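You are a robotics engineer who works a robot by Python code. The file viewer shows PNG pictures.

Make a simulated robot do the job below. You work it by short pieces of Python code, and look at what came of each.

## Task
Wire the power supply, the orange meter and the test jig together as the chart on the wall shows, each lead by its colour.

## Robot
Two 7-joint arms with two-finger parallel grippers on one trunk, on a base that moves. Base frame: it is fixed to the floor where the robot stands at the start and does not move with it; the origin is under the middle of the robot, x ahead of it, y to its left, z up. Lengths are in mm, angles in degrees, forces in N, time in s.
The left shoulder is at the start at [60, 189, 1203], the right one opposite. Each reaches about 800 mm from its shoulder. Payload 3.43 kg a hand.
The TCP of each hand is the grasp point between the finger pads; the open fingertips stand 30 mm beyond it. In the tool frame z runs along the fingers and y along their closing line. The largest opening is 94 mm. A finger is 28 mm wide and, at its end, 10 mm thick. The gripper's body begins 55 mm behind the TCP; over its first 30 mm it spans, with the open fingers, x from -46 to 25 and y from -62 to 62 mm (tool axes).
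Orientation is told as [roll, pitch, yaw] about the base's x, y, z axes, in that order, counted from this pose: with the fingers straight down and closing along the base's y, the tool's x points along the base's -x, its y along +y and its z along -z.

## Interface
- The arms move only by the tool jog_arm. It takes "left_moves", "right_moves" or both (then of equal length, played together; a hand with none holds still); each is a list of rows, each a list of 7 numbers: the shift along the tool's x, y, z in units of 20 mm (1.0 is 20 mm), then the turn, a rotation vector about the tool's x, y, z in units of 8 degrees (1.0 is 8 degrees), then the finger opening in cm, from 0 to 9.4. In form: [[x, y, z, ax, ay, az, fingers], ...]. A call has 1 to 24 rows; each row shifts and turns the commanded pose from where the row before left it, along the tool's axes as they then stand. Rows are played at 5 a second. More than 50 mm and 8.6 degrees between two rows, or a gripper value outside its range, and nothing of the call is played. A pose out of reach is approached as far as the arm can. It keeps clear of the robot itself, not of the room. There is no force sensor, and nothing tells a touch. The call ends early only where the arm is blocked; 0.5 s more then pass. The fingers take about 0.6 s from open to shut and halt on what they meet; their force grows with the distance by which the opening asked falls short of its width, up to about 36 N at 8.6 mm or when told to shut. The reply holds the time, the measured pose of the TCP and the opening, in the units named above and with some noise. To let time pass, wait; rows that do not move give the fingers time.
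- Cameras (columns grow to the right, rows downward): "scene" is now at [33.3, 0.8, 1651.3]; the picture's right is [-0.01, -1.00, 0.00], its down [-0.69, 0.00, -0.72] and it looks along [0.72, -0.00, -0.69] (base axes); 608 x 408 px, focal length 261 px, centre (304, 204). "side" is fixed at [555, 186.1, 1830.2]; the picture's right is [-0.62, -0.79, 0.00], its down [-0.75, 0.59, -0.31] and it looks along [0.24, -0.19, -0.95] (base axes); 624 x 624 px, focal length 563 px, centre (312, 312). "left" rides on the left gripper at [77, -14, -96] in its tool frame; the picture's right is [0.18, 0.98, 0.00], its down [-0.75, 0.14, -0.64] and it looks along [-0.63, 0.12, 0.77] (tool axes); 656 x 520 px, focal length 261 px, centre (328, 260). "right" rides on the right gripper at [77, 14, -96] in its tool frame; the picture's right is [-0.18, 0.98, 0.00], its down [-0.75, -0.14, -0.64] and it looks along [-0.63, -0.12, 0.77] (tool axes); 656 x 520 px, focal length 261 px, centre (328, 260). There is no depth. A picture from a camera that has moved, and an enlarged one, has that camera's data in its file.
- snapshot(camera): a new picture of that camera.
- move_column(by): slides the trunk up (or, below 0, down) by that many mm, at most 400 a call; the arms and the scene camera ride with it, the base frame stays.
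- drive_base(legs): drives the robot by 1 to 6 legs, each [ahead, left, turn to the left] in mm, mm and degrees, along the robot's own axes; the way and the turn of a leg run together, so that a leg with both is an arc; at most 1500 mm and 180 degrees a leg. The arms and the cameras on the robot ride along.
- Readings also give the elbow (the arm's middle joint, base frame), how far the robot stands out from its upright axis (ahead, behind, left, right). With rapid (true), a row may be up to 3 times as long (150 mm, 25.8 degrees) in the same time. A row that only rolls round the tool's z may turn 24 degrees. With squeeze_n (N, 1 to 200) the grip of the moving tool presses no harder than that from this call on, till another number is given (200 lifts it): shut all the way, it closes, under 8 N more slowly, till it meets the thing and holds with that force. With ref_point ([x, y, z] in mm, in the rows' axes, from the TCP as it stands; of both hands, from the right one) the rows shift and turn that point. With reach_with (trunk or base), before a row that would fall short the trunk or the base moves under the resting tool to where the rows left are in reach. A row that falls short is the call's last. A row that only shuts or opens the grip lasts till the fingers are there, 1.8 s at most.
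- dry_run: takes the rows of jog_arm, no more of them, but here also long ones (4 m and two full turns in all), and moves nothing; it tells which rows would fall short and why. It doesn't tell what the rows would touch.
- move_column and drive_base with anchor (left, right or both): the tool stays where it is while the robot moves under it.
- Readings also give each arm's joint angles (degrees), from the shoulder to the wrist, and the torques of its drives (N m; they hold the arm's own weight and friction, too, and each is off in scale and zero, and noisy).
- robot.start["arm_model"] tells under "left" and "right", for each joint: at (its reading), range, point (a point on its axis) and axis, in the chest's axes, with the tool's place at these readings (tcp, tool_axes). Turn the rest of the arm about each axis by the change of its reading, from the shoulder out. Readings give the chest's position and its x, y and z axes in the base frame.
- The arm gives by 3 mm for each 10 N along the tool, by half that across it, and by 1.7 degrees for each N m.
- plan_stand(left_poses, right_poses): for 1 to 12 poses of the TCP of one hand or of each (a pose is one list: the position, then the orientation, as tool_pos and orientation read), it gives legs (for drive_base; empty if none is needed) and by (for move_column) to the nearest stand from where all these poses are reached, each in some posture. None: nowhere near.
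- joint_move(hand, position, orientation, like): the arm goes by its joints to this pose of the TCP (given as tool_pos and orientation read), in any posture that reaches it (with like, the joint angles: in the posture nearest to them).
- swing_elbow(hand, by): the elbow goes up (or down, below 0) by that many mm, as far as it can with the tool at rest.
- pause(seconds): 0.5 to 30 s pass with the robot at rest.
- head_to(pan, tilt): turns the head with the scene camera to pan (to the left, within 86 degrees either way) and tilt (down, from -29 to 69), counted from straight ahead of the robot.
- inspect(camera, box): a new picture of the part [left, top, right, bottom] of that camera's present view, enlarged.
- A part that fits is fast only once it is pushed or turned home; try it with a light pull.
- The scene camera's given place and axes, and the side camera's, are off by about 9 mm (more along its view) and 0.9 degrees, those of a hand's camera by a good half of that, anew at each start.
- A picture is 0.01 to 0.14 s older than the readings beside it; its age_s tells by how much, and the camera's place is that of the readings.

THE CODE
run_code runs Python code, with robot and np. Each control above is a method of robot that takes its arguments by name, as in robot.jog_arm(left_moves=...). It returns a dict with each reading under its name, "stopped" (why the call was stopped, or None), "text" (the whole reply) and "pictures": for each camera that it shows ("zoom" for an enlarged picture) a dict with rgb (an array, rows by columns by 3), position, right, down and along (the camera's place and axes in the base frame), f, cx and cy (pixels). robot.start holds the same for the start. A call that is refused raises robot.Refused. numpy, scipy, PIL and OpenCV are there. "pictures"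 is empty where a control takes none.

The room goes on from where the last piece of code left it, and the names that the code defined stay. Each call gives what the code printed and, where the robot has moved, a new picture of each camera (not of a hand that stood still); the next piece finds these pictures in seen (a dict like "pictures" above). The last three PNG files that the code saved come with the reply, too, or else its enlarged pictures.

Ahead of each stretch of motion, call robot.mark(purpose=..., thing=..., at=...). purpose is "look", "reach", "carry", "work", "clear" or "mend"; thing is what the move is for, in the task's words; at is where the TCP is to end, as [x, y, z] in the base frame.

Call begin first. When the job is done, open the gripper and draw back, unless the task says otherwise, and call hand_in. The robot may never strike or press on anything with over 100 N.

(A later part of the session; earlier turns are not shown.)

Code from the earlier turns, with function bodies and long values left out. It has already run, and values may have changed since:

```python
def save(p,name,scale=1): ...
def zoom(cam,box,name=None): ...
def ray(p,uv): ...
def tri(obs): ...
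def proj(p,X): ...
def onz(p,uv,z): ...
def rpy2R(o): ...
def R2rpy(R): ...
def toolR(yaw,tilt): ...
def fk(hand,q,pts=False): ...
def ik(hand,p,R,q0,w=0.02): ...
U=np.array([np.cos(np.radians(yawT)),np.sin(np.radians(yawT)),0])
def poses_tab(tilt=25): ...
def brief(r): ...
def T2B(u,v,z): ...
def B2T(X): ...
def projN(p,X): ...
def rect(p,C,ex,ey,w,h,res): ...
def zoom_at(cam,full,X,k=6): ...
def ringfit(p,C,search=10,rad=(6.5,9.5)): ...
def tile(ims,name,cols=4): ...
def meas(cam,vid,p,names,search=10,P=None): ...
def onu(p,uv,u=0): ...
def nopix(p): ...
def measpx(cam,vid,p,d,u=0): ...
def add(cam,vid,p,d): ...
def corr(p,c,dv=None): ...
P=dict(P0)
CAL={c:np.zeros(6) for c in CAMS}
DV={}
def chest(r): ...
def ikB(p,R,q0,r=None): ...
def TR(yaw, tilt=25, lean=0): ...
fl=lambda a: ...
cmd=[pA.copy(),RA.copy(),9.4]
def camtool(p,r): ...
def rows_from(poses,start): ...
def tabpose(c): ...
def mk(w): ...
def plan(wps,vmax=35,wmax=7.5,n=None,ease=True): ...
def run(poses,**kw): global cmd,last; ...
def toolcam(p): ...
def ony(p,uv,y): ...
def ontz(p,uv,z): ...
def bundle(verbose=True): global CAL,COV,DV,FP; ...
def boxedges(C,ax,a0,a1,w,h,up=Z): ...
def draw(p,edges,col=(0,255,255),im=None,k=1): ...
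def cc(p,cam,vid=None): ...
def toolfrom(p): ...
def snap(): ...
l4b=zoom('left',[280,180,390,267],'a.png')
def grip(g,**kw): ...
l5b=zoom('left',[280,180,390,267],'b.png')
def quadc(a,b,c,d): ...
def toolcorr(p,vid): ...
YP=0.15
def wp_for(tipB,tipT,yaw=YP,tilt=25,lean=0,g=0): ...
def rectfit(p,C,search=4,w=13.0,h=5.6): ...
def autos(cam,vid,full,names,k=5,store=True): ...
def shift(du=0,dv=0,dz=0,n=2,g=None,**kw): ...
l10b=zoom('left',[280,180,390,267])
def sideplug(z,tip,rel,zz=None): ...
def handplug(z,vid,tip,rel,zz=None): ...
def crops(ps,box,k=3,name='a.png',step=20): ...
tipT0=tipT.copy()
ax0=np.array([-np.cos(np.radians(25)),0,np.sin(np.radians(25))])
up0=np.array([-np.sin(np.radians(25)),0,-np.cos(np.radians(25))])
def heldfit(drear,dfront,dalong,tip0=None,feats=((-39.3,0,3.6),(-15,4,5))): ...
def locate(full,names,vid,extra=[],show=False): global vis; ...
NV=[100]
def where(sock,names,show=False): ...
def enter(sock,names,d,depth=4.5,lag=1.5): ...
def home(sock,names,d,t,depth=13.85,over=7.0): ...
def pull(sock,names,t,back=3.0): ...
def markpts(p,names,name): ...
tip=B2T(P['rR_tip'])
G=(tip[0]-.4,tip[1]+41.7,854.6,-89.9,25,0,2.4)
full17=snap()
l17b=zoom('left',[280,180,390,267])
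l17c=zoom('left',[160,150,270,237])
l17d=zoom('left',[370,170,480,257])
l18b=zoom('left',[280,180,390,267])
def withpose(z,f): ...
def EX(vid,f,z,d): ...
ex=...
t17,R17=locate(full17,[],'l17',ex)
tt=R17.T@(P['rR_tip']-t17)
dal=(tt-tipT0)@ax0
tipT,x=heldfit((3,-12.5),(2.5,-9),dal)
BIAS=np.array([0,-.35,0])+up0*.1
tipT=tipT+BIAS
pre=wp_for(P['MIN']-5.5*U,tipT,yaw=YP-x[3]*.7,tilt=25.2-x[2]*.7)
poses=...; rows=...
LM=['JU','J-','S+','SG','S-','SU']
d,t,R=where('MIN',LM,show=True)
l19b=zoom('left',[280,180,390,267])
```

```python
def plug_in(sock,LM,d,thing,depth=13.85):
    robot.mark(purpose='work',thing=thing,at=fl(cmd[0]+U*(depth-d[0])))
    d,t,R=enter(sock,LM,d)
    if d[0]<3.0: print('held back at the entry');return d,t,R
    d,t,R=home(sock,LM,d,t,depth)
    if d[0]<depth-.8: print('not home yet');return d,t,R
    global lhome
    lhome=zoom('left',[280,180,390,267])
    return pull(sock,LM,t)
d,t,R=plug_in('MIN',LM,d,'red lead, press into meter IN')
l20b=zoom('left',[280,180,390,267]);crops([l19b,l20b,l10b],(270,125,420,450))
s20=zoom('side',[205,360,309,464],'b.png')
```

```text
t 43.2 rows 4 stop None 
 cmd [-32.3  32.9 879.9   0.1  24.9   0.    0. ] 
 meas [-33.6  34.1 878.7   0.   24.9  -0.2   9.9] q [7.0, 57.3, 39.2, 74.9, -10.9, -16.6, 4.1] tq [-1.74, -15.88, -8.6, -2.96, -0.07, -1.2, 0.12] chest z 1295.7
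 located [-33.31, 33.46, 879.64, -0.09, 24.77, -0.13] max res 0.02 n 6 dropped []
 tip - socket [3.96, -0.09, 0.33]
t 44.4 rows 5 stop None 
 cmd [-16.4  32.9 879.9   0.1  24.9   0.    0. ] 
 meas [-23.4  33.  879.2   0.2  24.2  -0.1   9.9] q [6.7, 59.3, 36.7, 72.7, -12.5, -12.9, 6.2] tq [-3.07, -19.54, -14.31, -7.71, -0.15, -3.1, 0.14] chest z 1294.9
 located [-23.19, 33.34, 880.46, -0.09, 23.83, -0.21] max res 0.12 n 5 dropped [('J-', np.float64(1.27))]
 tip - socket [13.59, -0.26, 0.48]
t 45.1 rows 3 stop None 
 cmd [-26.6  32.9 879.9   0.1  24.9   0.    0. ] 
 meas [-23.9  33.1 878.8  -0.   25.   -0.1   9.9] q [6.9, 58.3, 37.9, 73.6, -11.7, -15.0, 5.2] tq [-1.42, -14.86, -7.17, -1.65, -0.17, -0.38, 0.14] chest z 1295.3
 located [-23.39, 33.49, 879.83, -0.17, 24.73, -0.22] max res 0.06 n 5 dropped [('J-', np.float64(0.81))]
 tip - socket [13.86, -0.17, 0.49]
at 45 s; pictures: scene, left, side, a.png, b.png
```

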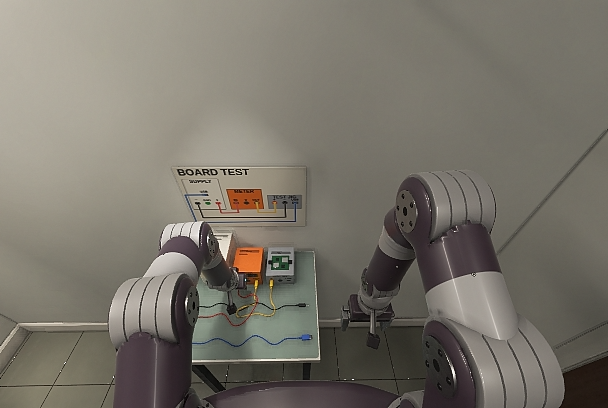

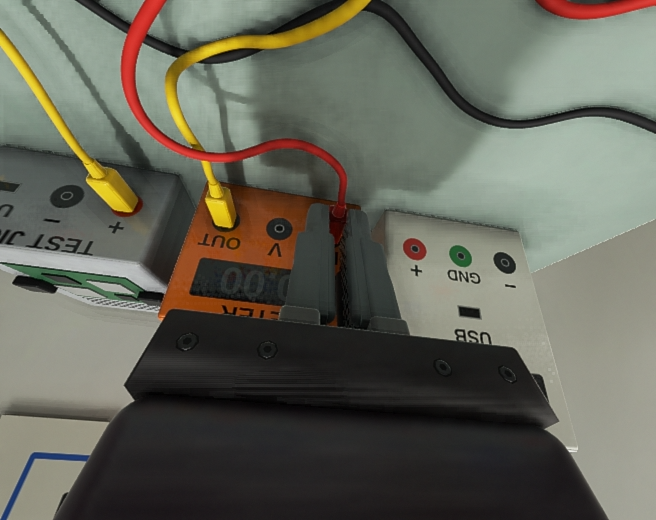

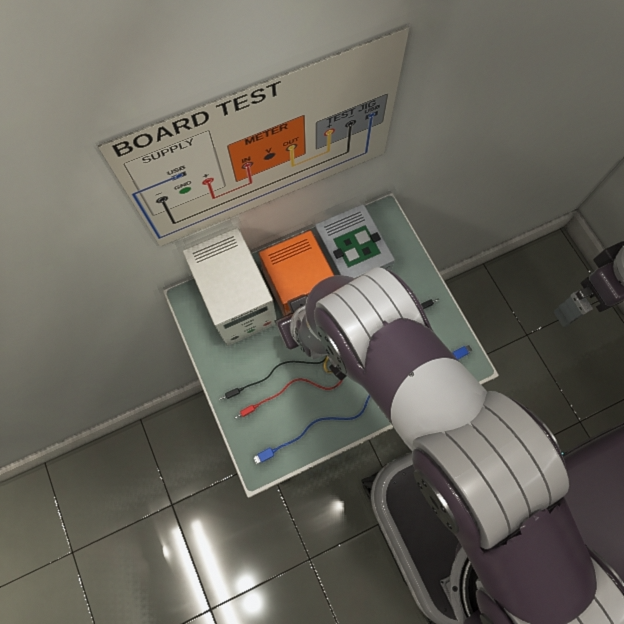

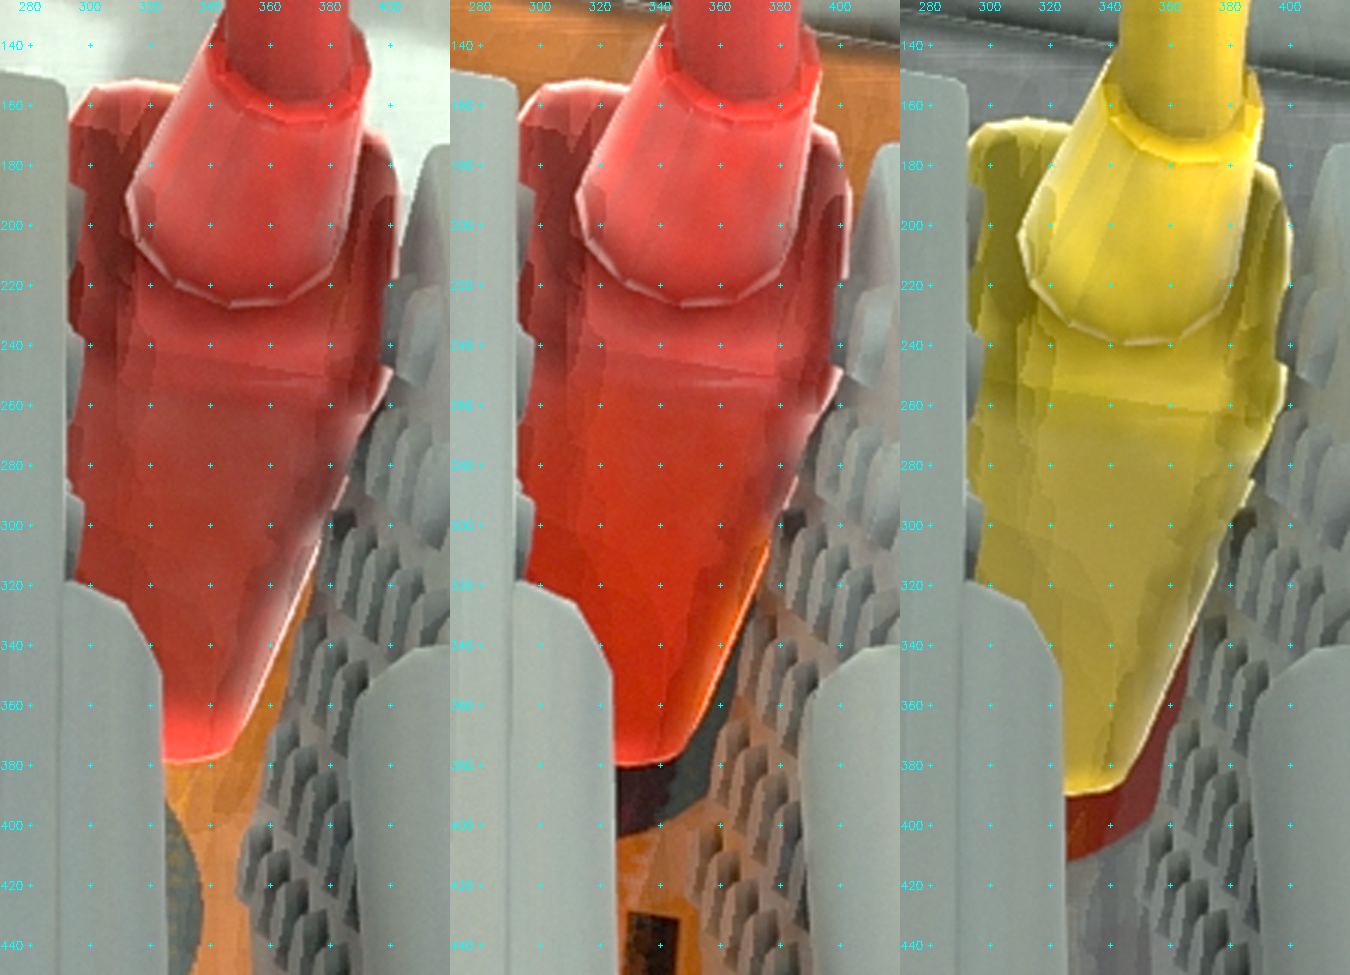

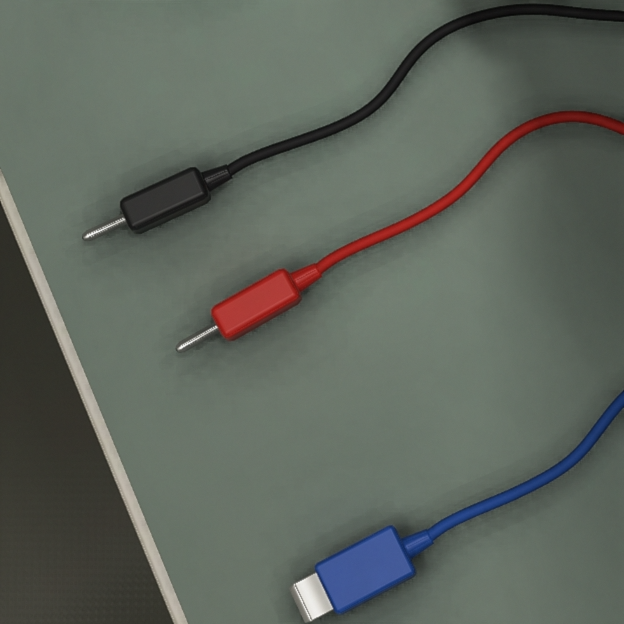

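```python
sideplug(s20,(83,238),(230,171))
a,b=sideplug(s20,(177,349),(319,269))
def grasp_wp(a,b,g=2.4,back=42.0,z=854.6,bias=(0,0)):
    A,B=B2T(a),B2T(b);d=(A-B)[:2];d/=np.linalg.norm(d);p=A[:2]-back*d+np.array(bias)
    return np.array([p[0],p[1],z,np.degrees(np.arctan2(d[1],d[0])),25,0,g])
G=grasp_wp(a,b,bias=(-1.2,-.5));print(G)
robot.mark(purpose='clear',thing='red lead, right plug',at=fl(T2B(-38,33,902)))
r=grip(2.0)
robot.mark(purpose='reach',thing='red lead, left plug',at=fl(T2B(*G[:3])))
poses,rows=plan([(-37,34,902,0,25,0,2.0),(-85,95,920,42,25,0,2.4),(G[0]+3,G[1]-12,890,G[3]-6,25,0,2.4),(G[0],G[1]-2,868,G[3],25,0,2.4),G],vmax=28)
print(len(rows),robot.dry_run(left_moves=rows)['text'])
r=run(poses);full21=snap()
l21b=zoom('left',[280,180,390,267]);tile([l4b['rgb'],l21b['rgb']],'a.png')
t21,R21=locate(full21,['S-','SG','SU','S+'],'l21',show=True)
```

```text
[-82.7 224.6 825.2] [-82.7 176.7 825.2] yaw 90.1 len 47.9
[-125.2  211.5  825.2] [-121.2  163.9  825.2] yaw 94.8 len 47.8
[-122.9  169.2  854.6   94.8   25.     0.     2.4]
t 45.9 rows 1 stop None 
 cmd [-26.6  32.9 879.9   0.1  24.9   0.    2. ] 
 meas [-25.6  32.7 880.   -0.   25.   -0.1  19.3] q [6.9, 58.1, 38.2, 73.9, -11.6, -15.3, 5.1] tq [-2.12, -14.87, -7.51, -2.25, -0.08, -0.59, 0.13] chest z 1295.6
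18 every row is in reach
t 50.0 rows 18 stop None 
 cmd [-122.9  169.2  854.6   94.8   25.     0.     2.4] 
 meas [-123.1  170.   854.5   94.9   25.2    0.1   23.8] q [14.4, 72.6, 18.5, 82.3, 94.6, -24.9, -15.6] tq [-2.42, -14.95, -7.13, -1.46, -0.28, -0.63, 0.19] chest z 1295.6
 from picture [-123.38, 169.71, 853.65, 94.87, 25.07, 0.12]
 located [-123.31, 164.85, 848.75, 94.81, 25.02, 0.19] max res 0.02 n 3 dropped [('S-', np.float64(7.76))]
at 50 s; pictures: scene, left, side, a.png, v.png
```

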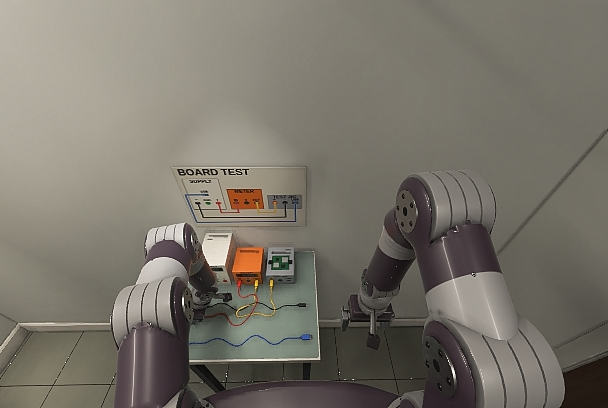

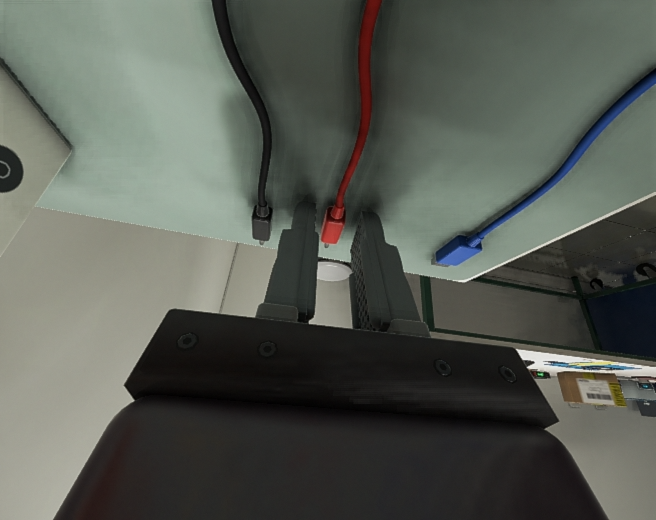

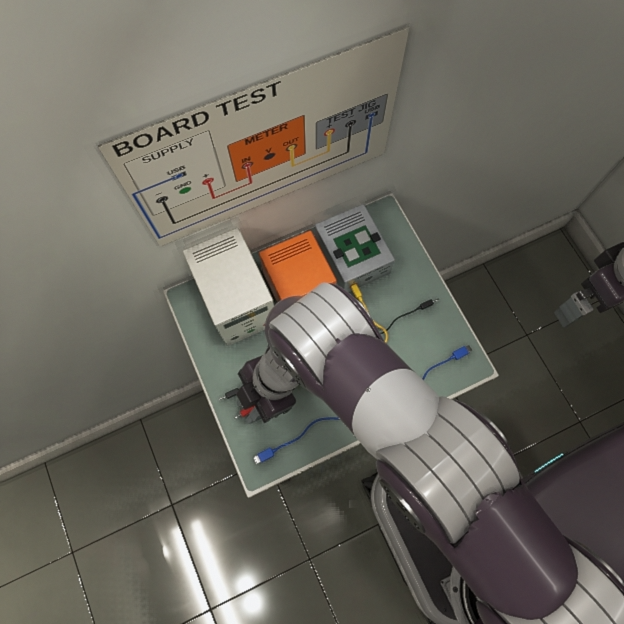

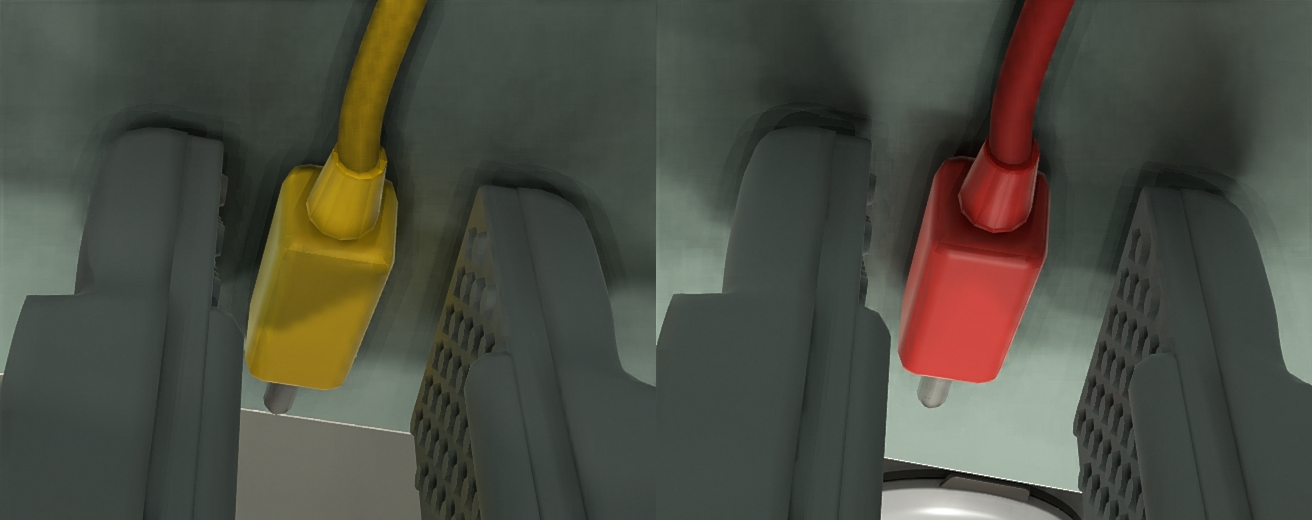

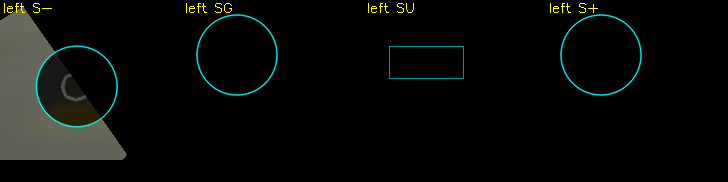

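```python
r=grip(0);full22=snap()
l22b=zoom('left',[280,180,390,267]);crops([l5b,l22b],(270,125,420,410),name='a.png')
```

```text
t 50.5 rows 1 stop None 
 cmd [-122.9  169.2  854.6   94.8   25.     0.     0. ] 
 meas [-123.2  170.3  854.5   94.9   25.2    0.2    9.5] q [14.5, 72.6, 18.5, 82.4, 94.6, -24.9, -15.7] tq [-2.22, -14.65, -7.3, -1.47, -0.19, -0.6, 0.14] chest z 1295.6
 from picture [-123.38, 170.1, 853.61, 94.86, 25.05, 0.15]
at 51 s; pictures: scene, left, side, a.png
```

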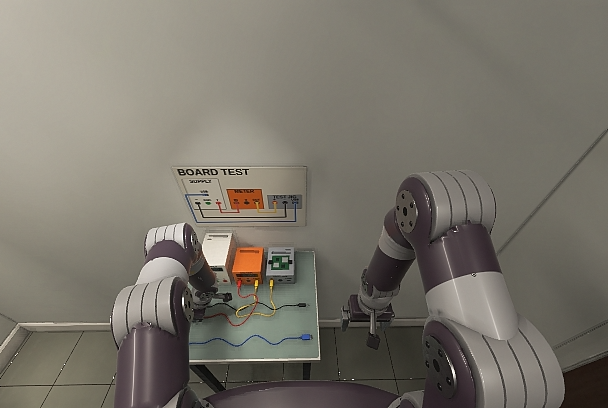

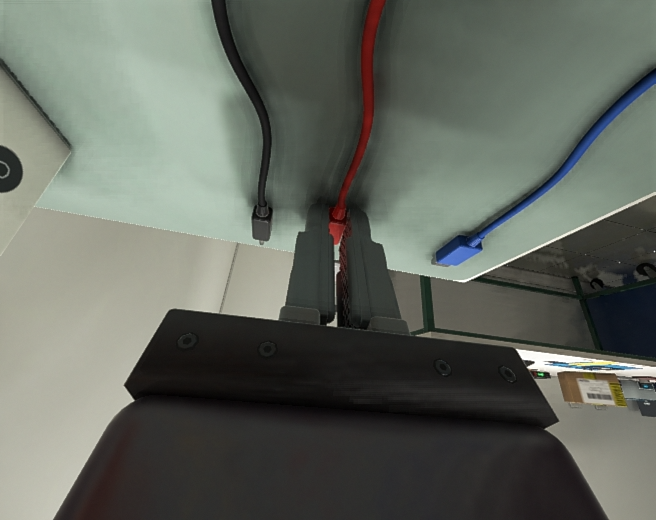

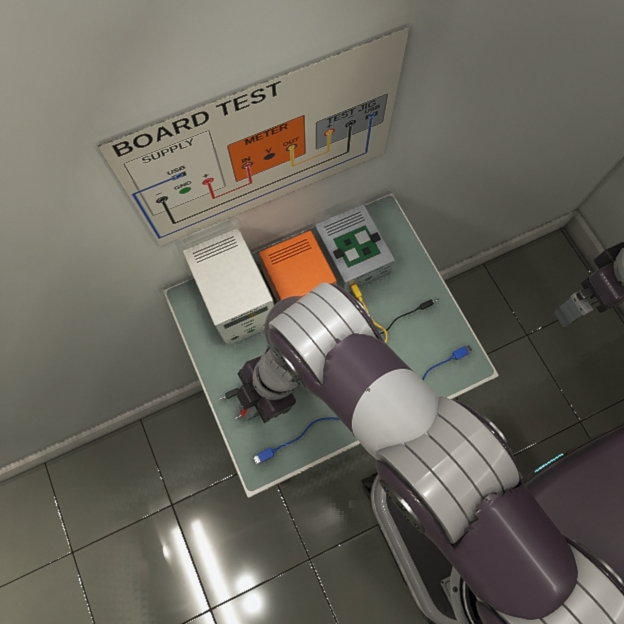

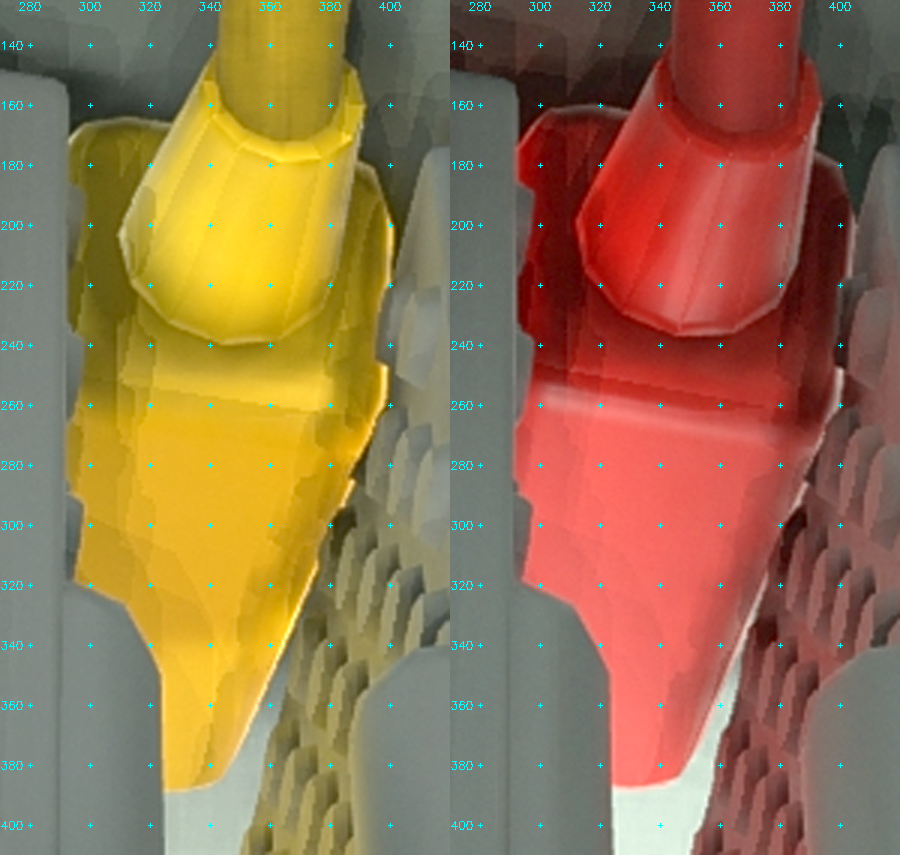

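```python
tipT,x=heldfit((3.5,-2.5),(2,-1.5),-.8)
BIAS=np.array([0,-.3,0])
tipT=tipT+BIAS;print(tipT)
pre=wp_for(P['S+']-5.5*U,tipT,yaw=YP-x[3]*.7,tilt=25.2-x[2]*.7);print(pre)
robot.mark(purpose='carry',thing='red lead, to supply +',at=fl(T2B(*wp_for(P['S+']+14*U,tipT)[:3])))
poses,rows=plan([(-121,165,874,89,25,0,0),(-98,125,888,45,25,0,0),(pre[0]-14,pre[1]+3,pre[2]+2,pre[3]+4,pre[4],0,0),pre],vmax=30)
print(len(rows),robot.dry_run(left_moves=rows)['text'])
r=run(poses)
LM=['J-','MV','S-','SU','JU']
d,t,R=where('S+',LM,show=True)
l23b=zoom('left',[280,180,390,267]);crops([l22b,l23b],(270,125,420,450))
```

```text
tip dy,dup [0.02, 0.22] pitch up, yaw left [0.01, -0.24]
[-25.6   0.2  44.1]
[-43.4  89.2 878.4   0.3  25.2   0.    0. ]
14 every row is in reach
t 53.9 rows 14 stop None 
 cmd [-43.4  89.2 878.4   0.3  25.2   0.    0. ] 
 meas [-43.7  89.  878.1   0.6  25.1  -0.2   9.5] q [15.9, 58.1, 38.0, 75.6, -23.0, -17.3, 8.1] tq [-2.43, -14.45, -7.7, -1.91, -0.01, -0.68, 0.11] chest z 1295.6
 located [-43.77, 89.97, 878.6, -0.3, 24.8, 0.31] max res 1.89 n 3 dropped [('SU', np.float64(9.11)), ('J-', np.float64(4.99))]
 tip - socket [-6.1, 0.43, -0.08]
at 54 s; pictures: scene, left, side, v.png, a.png
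```

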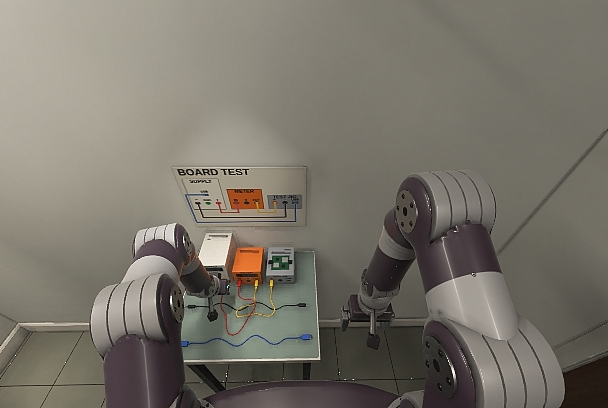

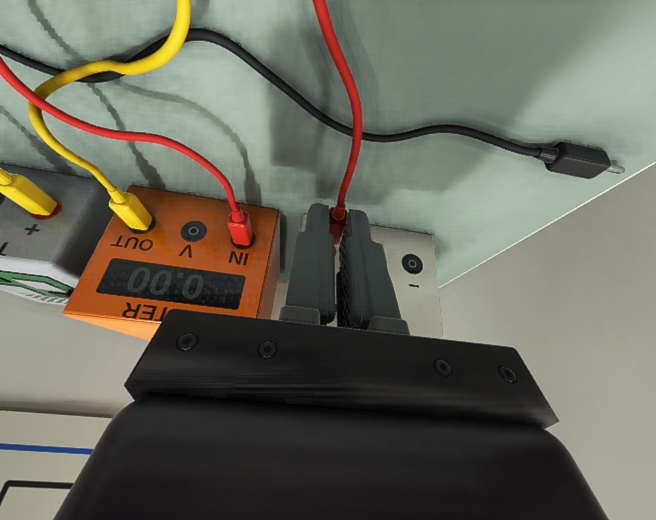

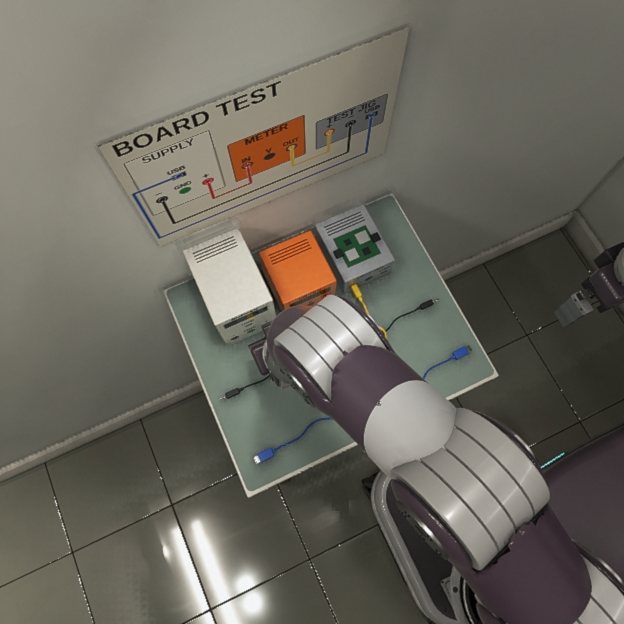

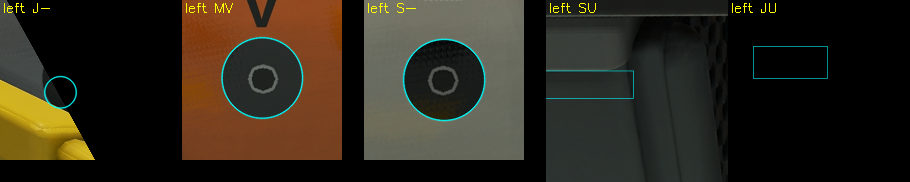

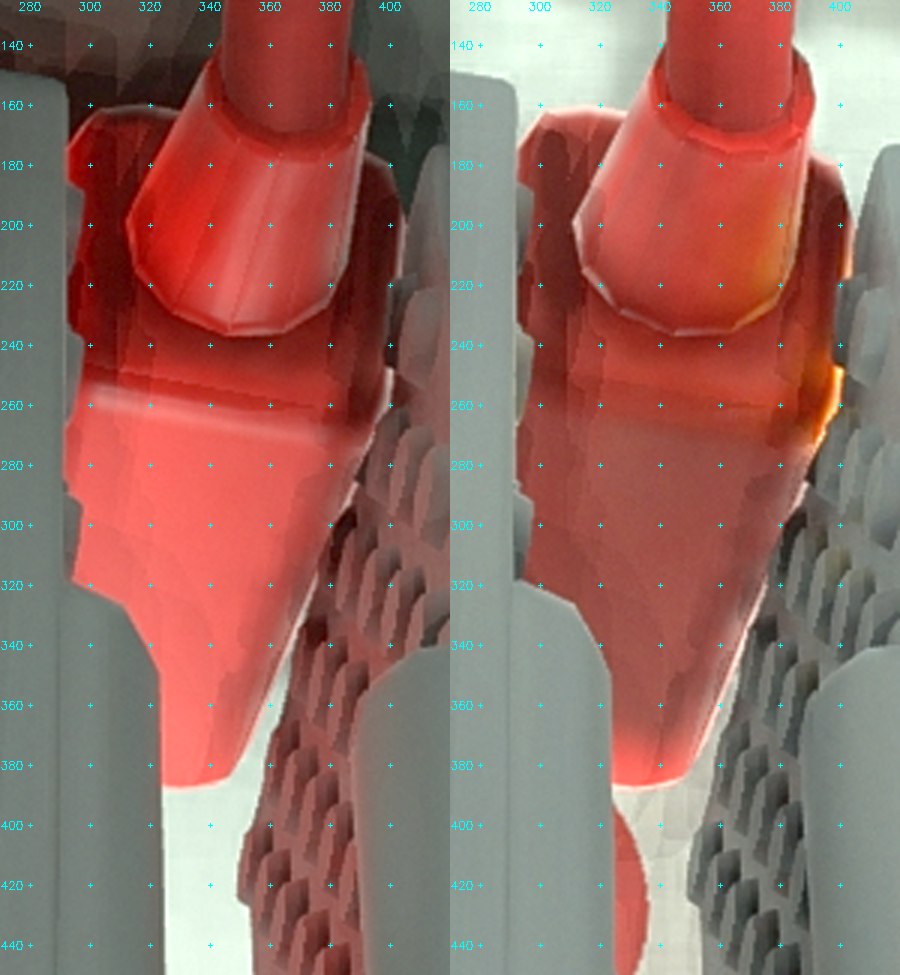

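```python
LM=['MV','S-']
d,t,R=where('S+',LM)
f=robot.snapshot(camera='left')['pictures']['left']
lk=zoom('left',[525,115,635,202]);q=corr(withpose(lk,f),CAL['left'],DV[f'v{NV[0]}'])
markpts(q,['kL_tip','kL_rel'],'a.png')
```

```text
located [-43.26, 89.46, 879.07, 0.43, 24.9, -0.13] max res 0.01 n 2 dropped []
 tip - socket [-5.54, 0.24, 0.46]
Traceback (most recent call last):
  File "code52", line 5, in <module>
    markpts(q,['kL_tip','kL_rel'],'a.png')
    ~~~~~~~^^^^^^^^^^^^^^^^^^^^^^^^^^^^^^^
  File "code44", line 3, in markpts
    im=p['rgb'].copy()
       ~^^^^^^^
KeyError: 'rgb'
at 54 s; pictures: 303_zoom.png, 304_zoom.png, 306_zoom.png
```

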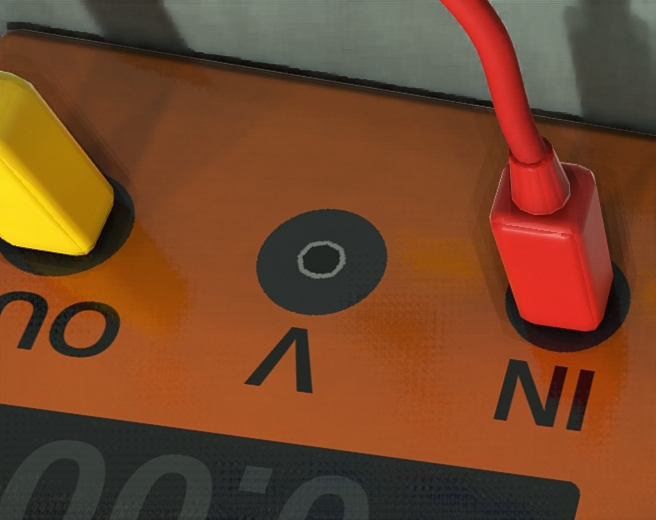

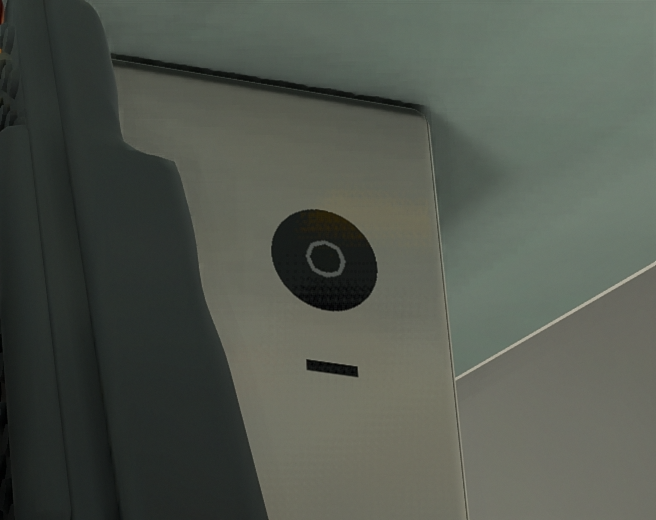

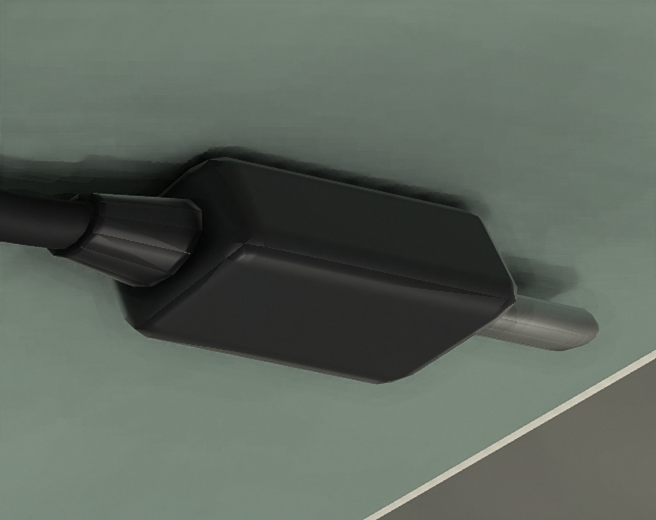

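```python
d,t,R=plug_in('S+',LM,d,'red lead, press into supply +')
l24b=zoom('left',[280,180,390,267]);crops([l23b,l24b,l10b],(270,125,420,450))
s24=zoom('side',[205,360,309,464],'b.png')
c24=zoom('scene',[185,270,330,367],'c.png')
```

```text
t 55.1 rows 4 stop None 
 cmd [-31.8  89.  877.9   0.3  25.2   0.    0. ] 
 meas [-32.4  88.9 878.7   0.6  24.9  -0.2   9.5] q [15.4, 59.8, 35.8, 74.3, -24.8, -15.4, 10.6] tq [-1.81, -15.2, -9.51, -3.38, -0.1, -1.16, 0.18] chest z 1294.0
 located [-32.94, 88.7, 878.7, 0.34, 24.84, -0.16] max res 0.0 n 2 dropped []
 tip - socket [4.75, -0.6, 0.05]
t 56.3 rows 5 stop None 
 cmd [-16.8  89.  877.9   0.3  25.2   0.    0. ] 
 meas [-22.9  87.8 878.9   0.4  24.6  -0.3   9.5] q [15.0, 62.0, 32.6, 73.4, -28.4, -13.3, 14.5] tq [-2.54, -18.91, -13.25, -6.71, 0.15, -2.38, 0.28] chest z 1296.4
 located [-23.61, 88.85, 878.82, 0.36, 24.47, -0.16] max res 0.01 n 2 dropped []
 tip - socket [13.88, -0.44, -0.11]
t 57.2 rows 3 stop None 
 cmd [-27.   89.  877.9   0.3  25.2   0.    0. ] 
 meas [-23.4  87.8 878.4   0.5  25.4  -0.3   9.5] q [15.3, 60.8, 34.6, 73.5, -25.9, -15.1, 11.7] tq [-0.96, -13.45, -6.36, -1.08, -0.04, 0.11, 0.28] chest z 1295.6
 located [-24.05, 88.99, 878.38, 0.25, 25.25, -0.18] max res 0.01 n 2 dropped []
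 tip - socket [13.85, -0.39, 0.03]
at 57 s; pictures: scene, left, side, a.png, b.png, c.png
```

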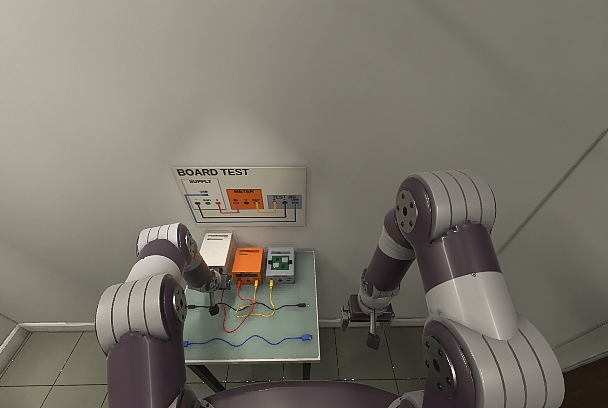

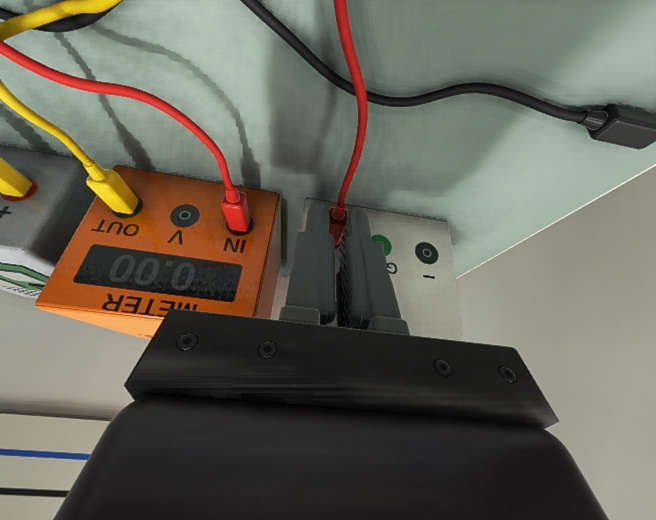

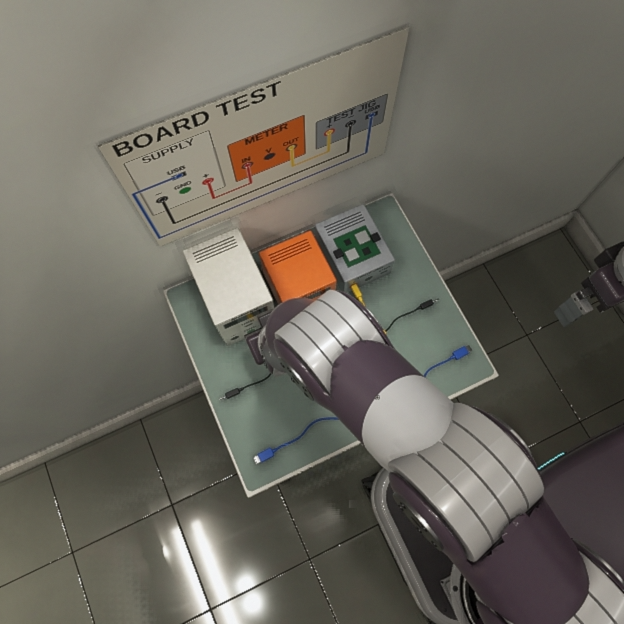

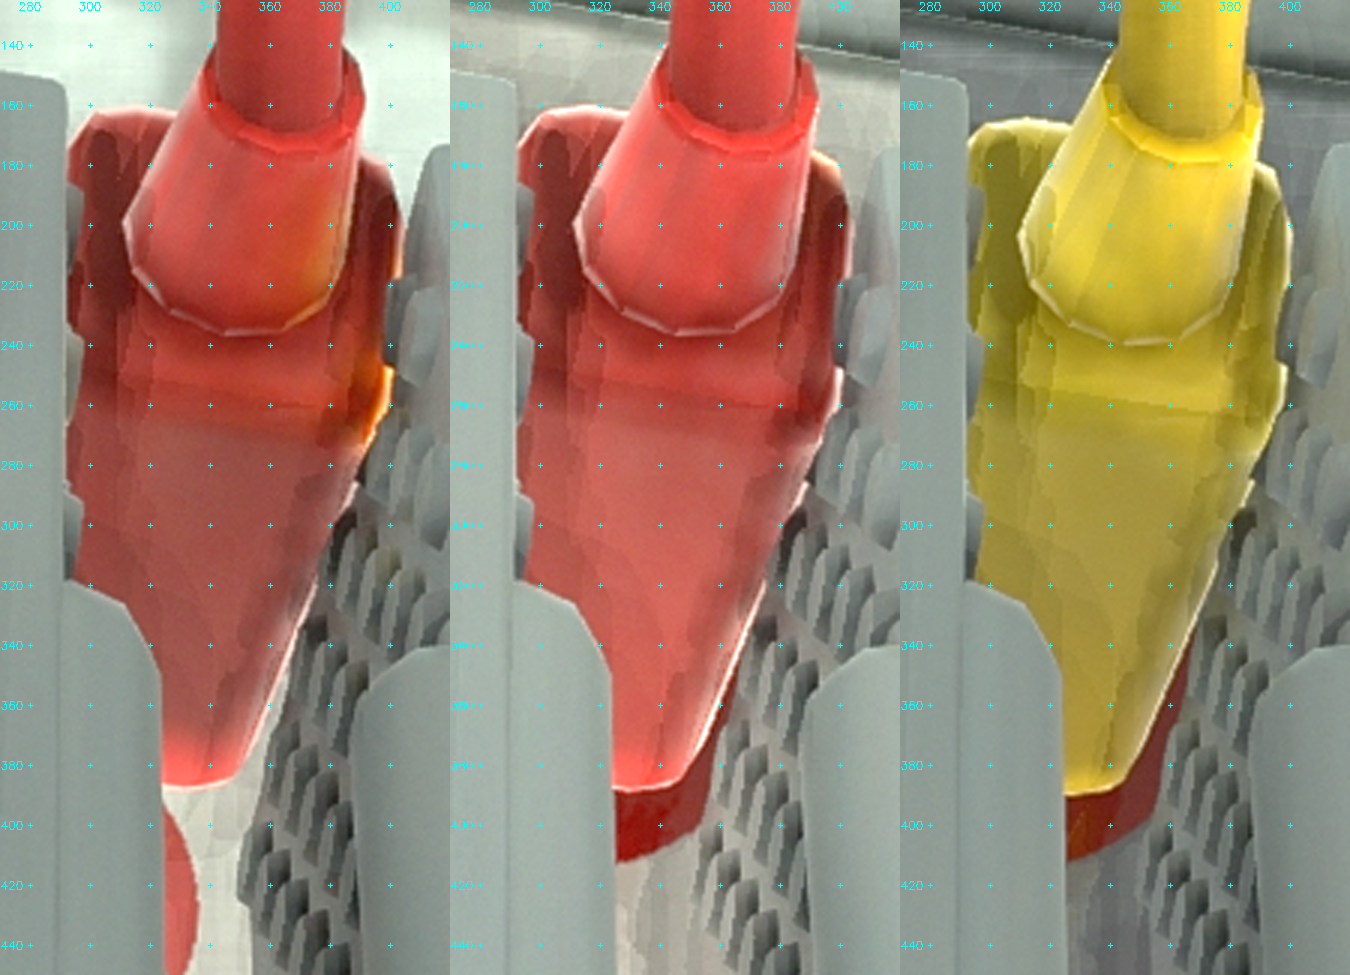

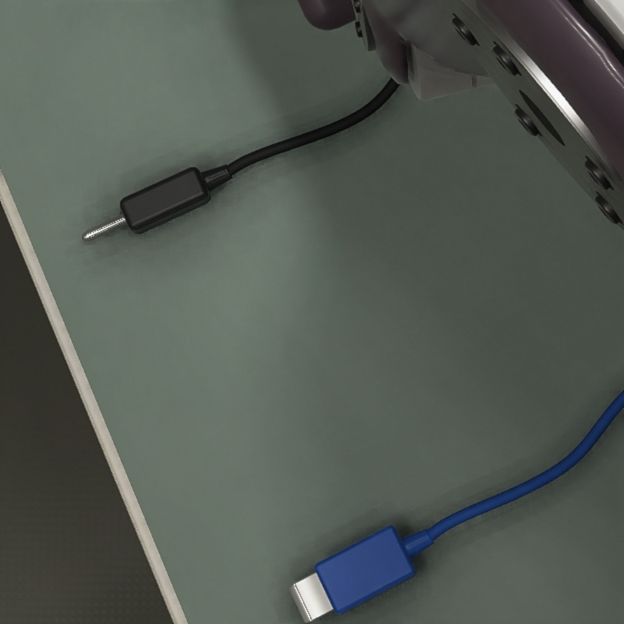

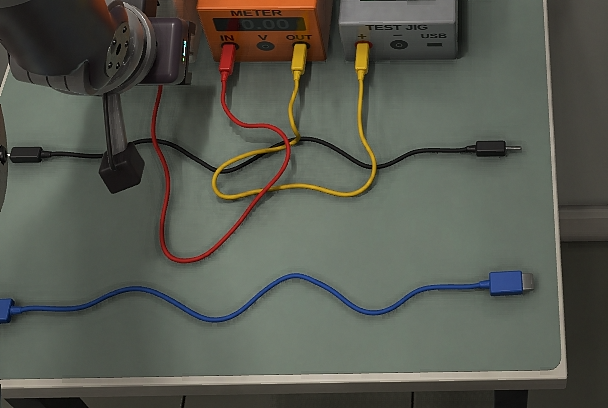

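```python
G=np.array([-83.4,224.6-42.0-.8,854.6,90.3,25,0,2.4])
robot.mark(purpose='clear',thing='red lead, left plug',at=fl(T2B(-38,89,902)))
r=grip(2.0)
robot.mark(purpose='reach',thing='black lead, left plug',at=fl(T2B(*G[:3])))
poses,rows=plan([(-39,90,902,3,25,0,2.0),(-74,130,915,44,25,0,2.4),(G[0],G[1]-10,888,G[3]-6,25,0,2.4),(G[0],G[1]-2,868,G[3],25,0,2.4),G],vmax=28)
print(len(rows),robot.dry_run(left_moves=rows)['text'])
print(max(B2T(p[0]+p[1]@np.array(c_))[0] for p in poses for c_ in((22,-48,-55),(-22,-48,-55),(-46,-25,-70))))
r=run(poses);full25=snap()
l25b=zoom('left',[280,180,390,267]);tile([l4b['rgb'],l25b['rgb']],'a.png')
t25,R25=locate(full25,['S-','SG'],'l25',show=True)
```

```text
t 57.7 rows 1 stop None 
 cmd [-27.   89.  877.9   0.3  25.2   0.    2. ] 
 meas [-27.1  90.7 877.3   0.6  25.4  -0.3  20. ] q [15.4, 60.8, 34.8, 73.6, -25.9, -15.3, 11.6] tq [-1.76, -14.09, -8.0, -2.17, -0.22, -0.55, 0.17] chest z 1295.6
15 every row is in reach
-19.009763429020968
t 61.2 rows 15 stop None 
 cmd [-83.4 181.8 854.6  90.3  25.    0.    2.4] 
 meas [-84.7 182.1 853.7  90.6  25.    0.1  24.5] q [14.9, 78.5, 10.0, 78.3, 104.2, -25.0, -31.3] tq [-2.46, -15.98, -8.16, -1.97, -0.27, -0.48, 0.17] chest z 1295.6
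 from picture [-82.87, 181.93, 854.99, 90.48, 24.84, 0.08]
 located [-81.97, 182.09, 854.42, 90.41, 24.81, 0.08] max res 0.03 n 2 dropped []
at 61 s; pictures: scene, left, side, a.png, v.png
```

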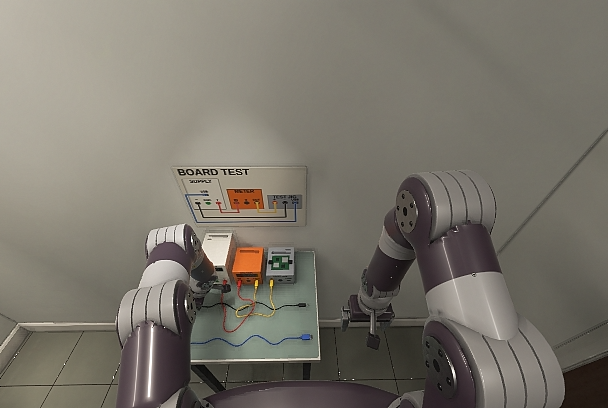

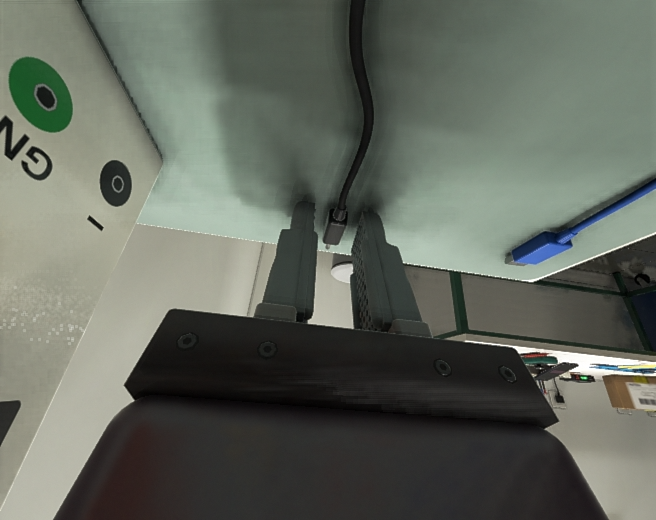

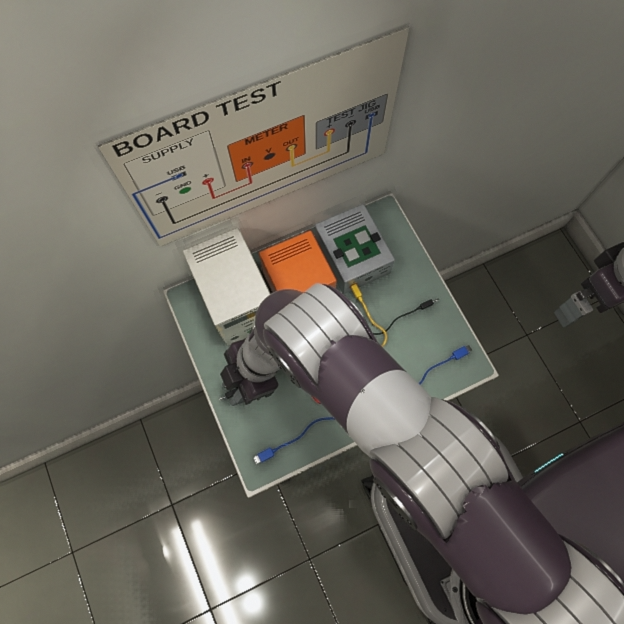

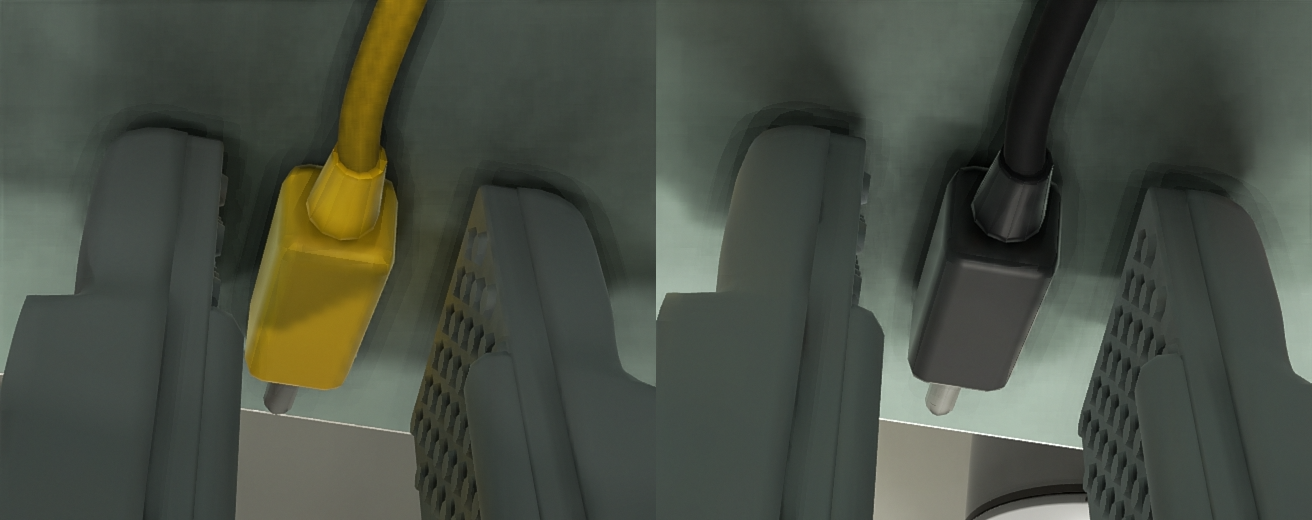

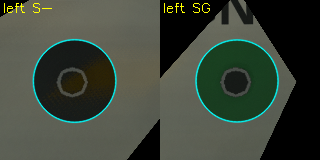

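```python
r=grip(0)
l26b=zoom('left',[280,180,390,267])
assert 8.8<r['left_finger_gap']<11
tipT=tipT0+np.array([0,-.2,0])+ax0*.2
pre=wp_for(P['S-']-5.5*U,tipT,yaw=YP,tilt=25.2);print(pre)
robot.mark(purpose='carry',thing='black lead, to supply −',at=fl(T2B(*wp_for(P['S-']+14*U,tipT)[:3])))
poses,rows=plan([(-83,180,868,84,25,0,0),(-74,168,882,45,25,0,0),(pre[0]-11,pre[1]+2,pre[2]+1,pre[3]+5,pre[4],0,0),pre],vmax=30)
print(len(rows),robot.dry_run(left_moves=rows)['text'])
print(max(B2T(p[0]+p[1]@np.array(c_))[0] for p in poses for c_ in((22,-48,-55),(-22,-48,-55),(-46,-25,-70),tipT)))
r=run(poses)
LM=['MV','SG','SU']
d,t,R=where('S-',LM,show=True)
l27b=zoom('left',[280,180,390,267]);crops([l5b,l26b,l27b],(270,125,420,450))
```

```text
t 61.7 rows 1 stop None 
 cmd [-83.4 181.8 854.6  90.3  25.    0.    0. ] 
 meas [-84.3 181.8 853.6  90.4  24.9   0.1   9.8] q [14.9, 78.5, 10.0, 78.3, 104.1, -24.9, -31.4] tq [-2.63, -15.34, -7.8, -2.42, -0.17, -0.59, 0.13] chest z 1295.6
[-44.7 153.5 878.6   0.1  25.2   0.    0. ]
14 every row is in reach
-1.7437555421616182
t 65.0 rows 14 stop None 
 cmd [-44.7 153.5 878.6   0.2  25.2   0.    0. ] 
 meas [-45.3 153.8 878.3   0.3  25.3  -0.1   9.8] q [25.5, 62.5, 31.2, 75.0, -42.1, -16.0, 17.9] tq [-2.89, -15.28, -8.06, -1.73, -0.06, -0.74, 0.15] chest z 1295.6
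 located [-44.72, 155.9, 878.65, 0.02, 25.26, -0.13] max res 0.05 n 3 dropped []
 tip - socket [-5.53, 2.27, 0.06]
at 65 s; pictures: scene, left, side, v.png, a.png
```

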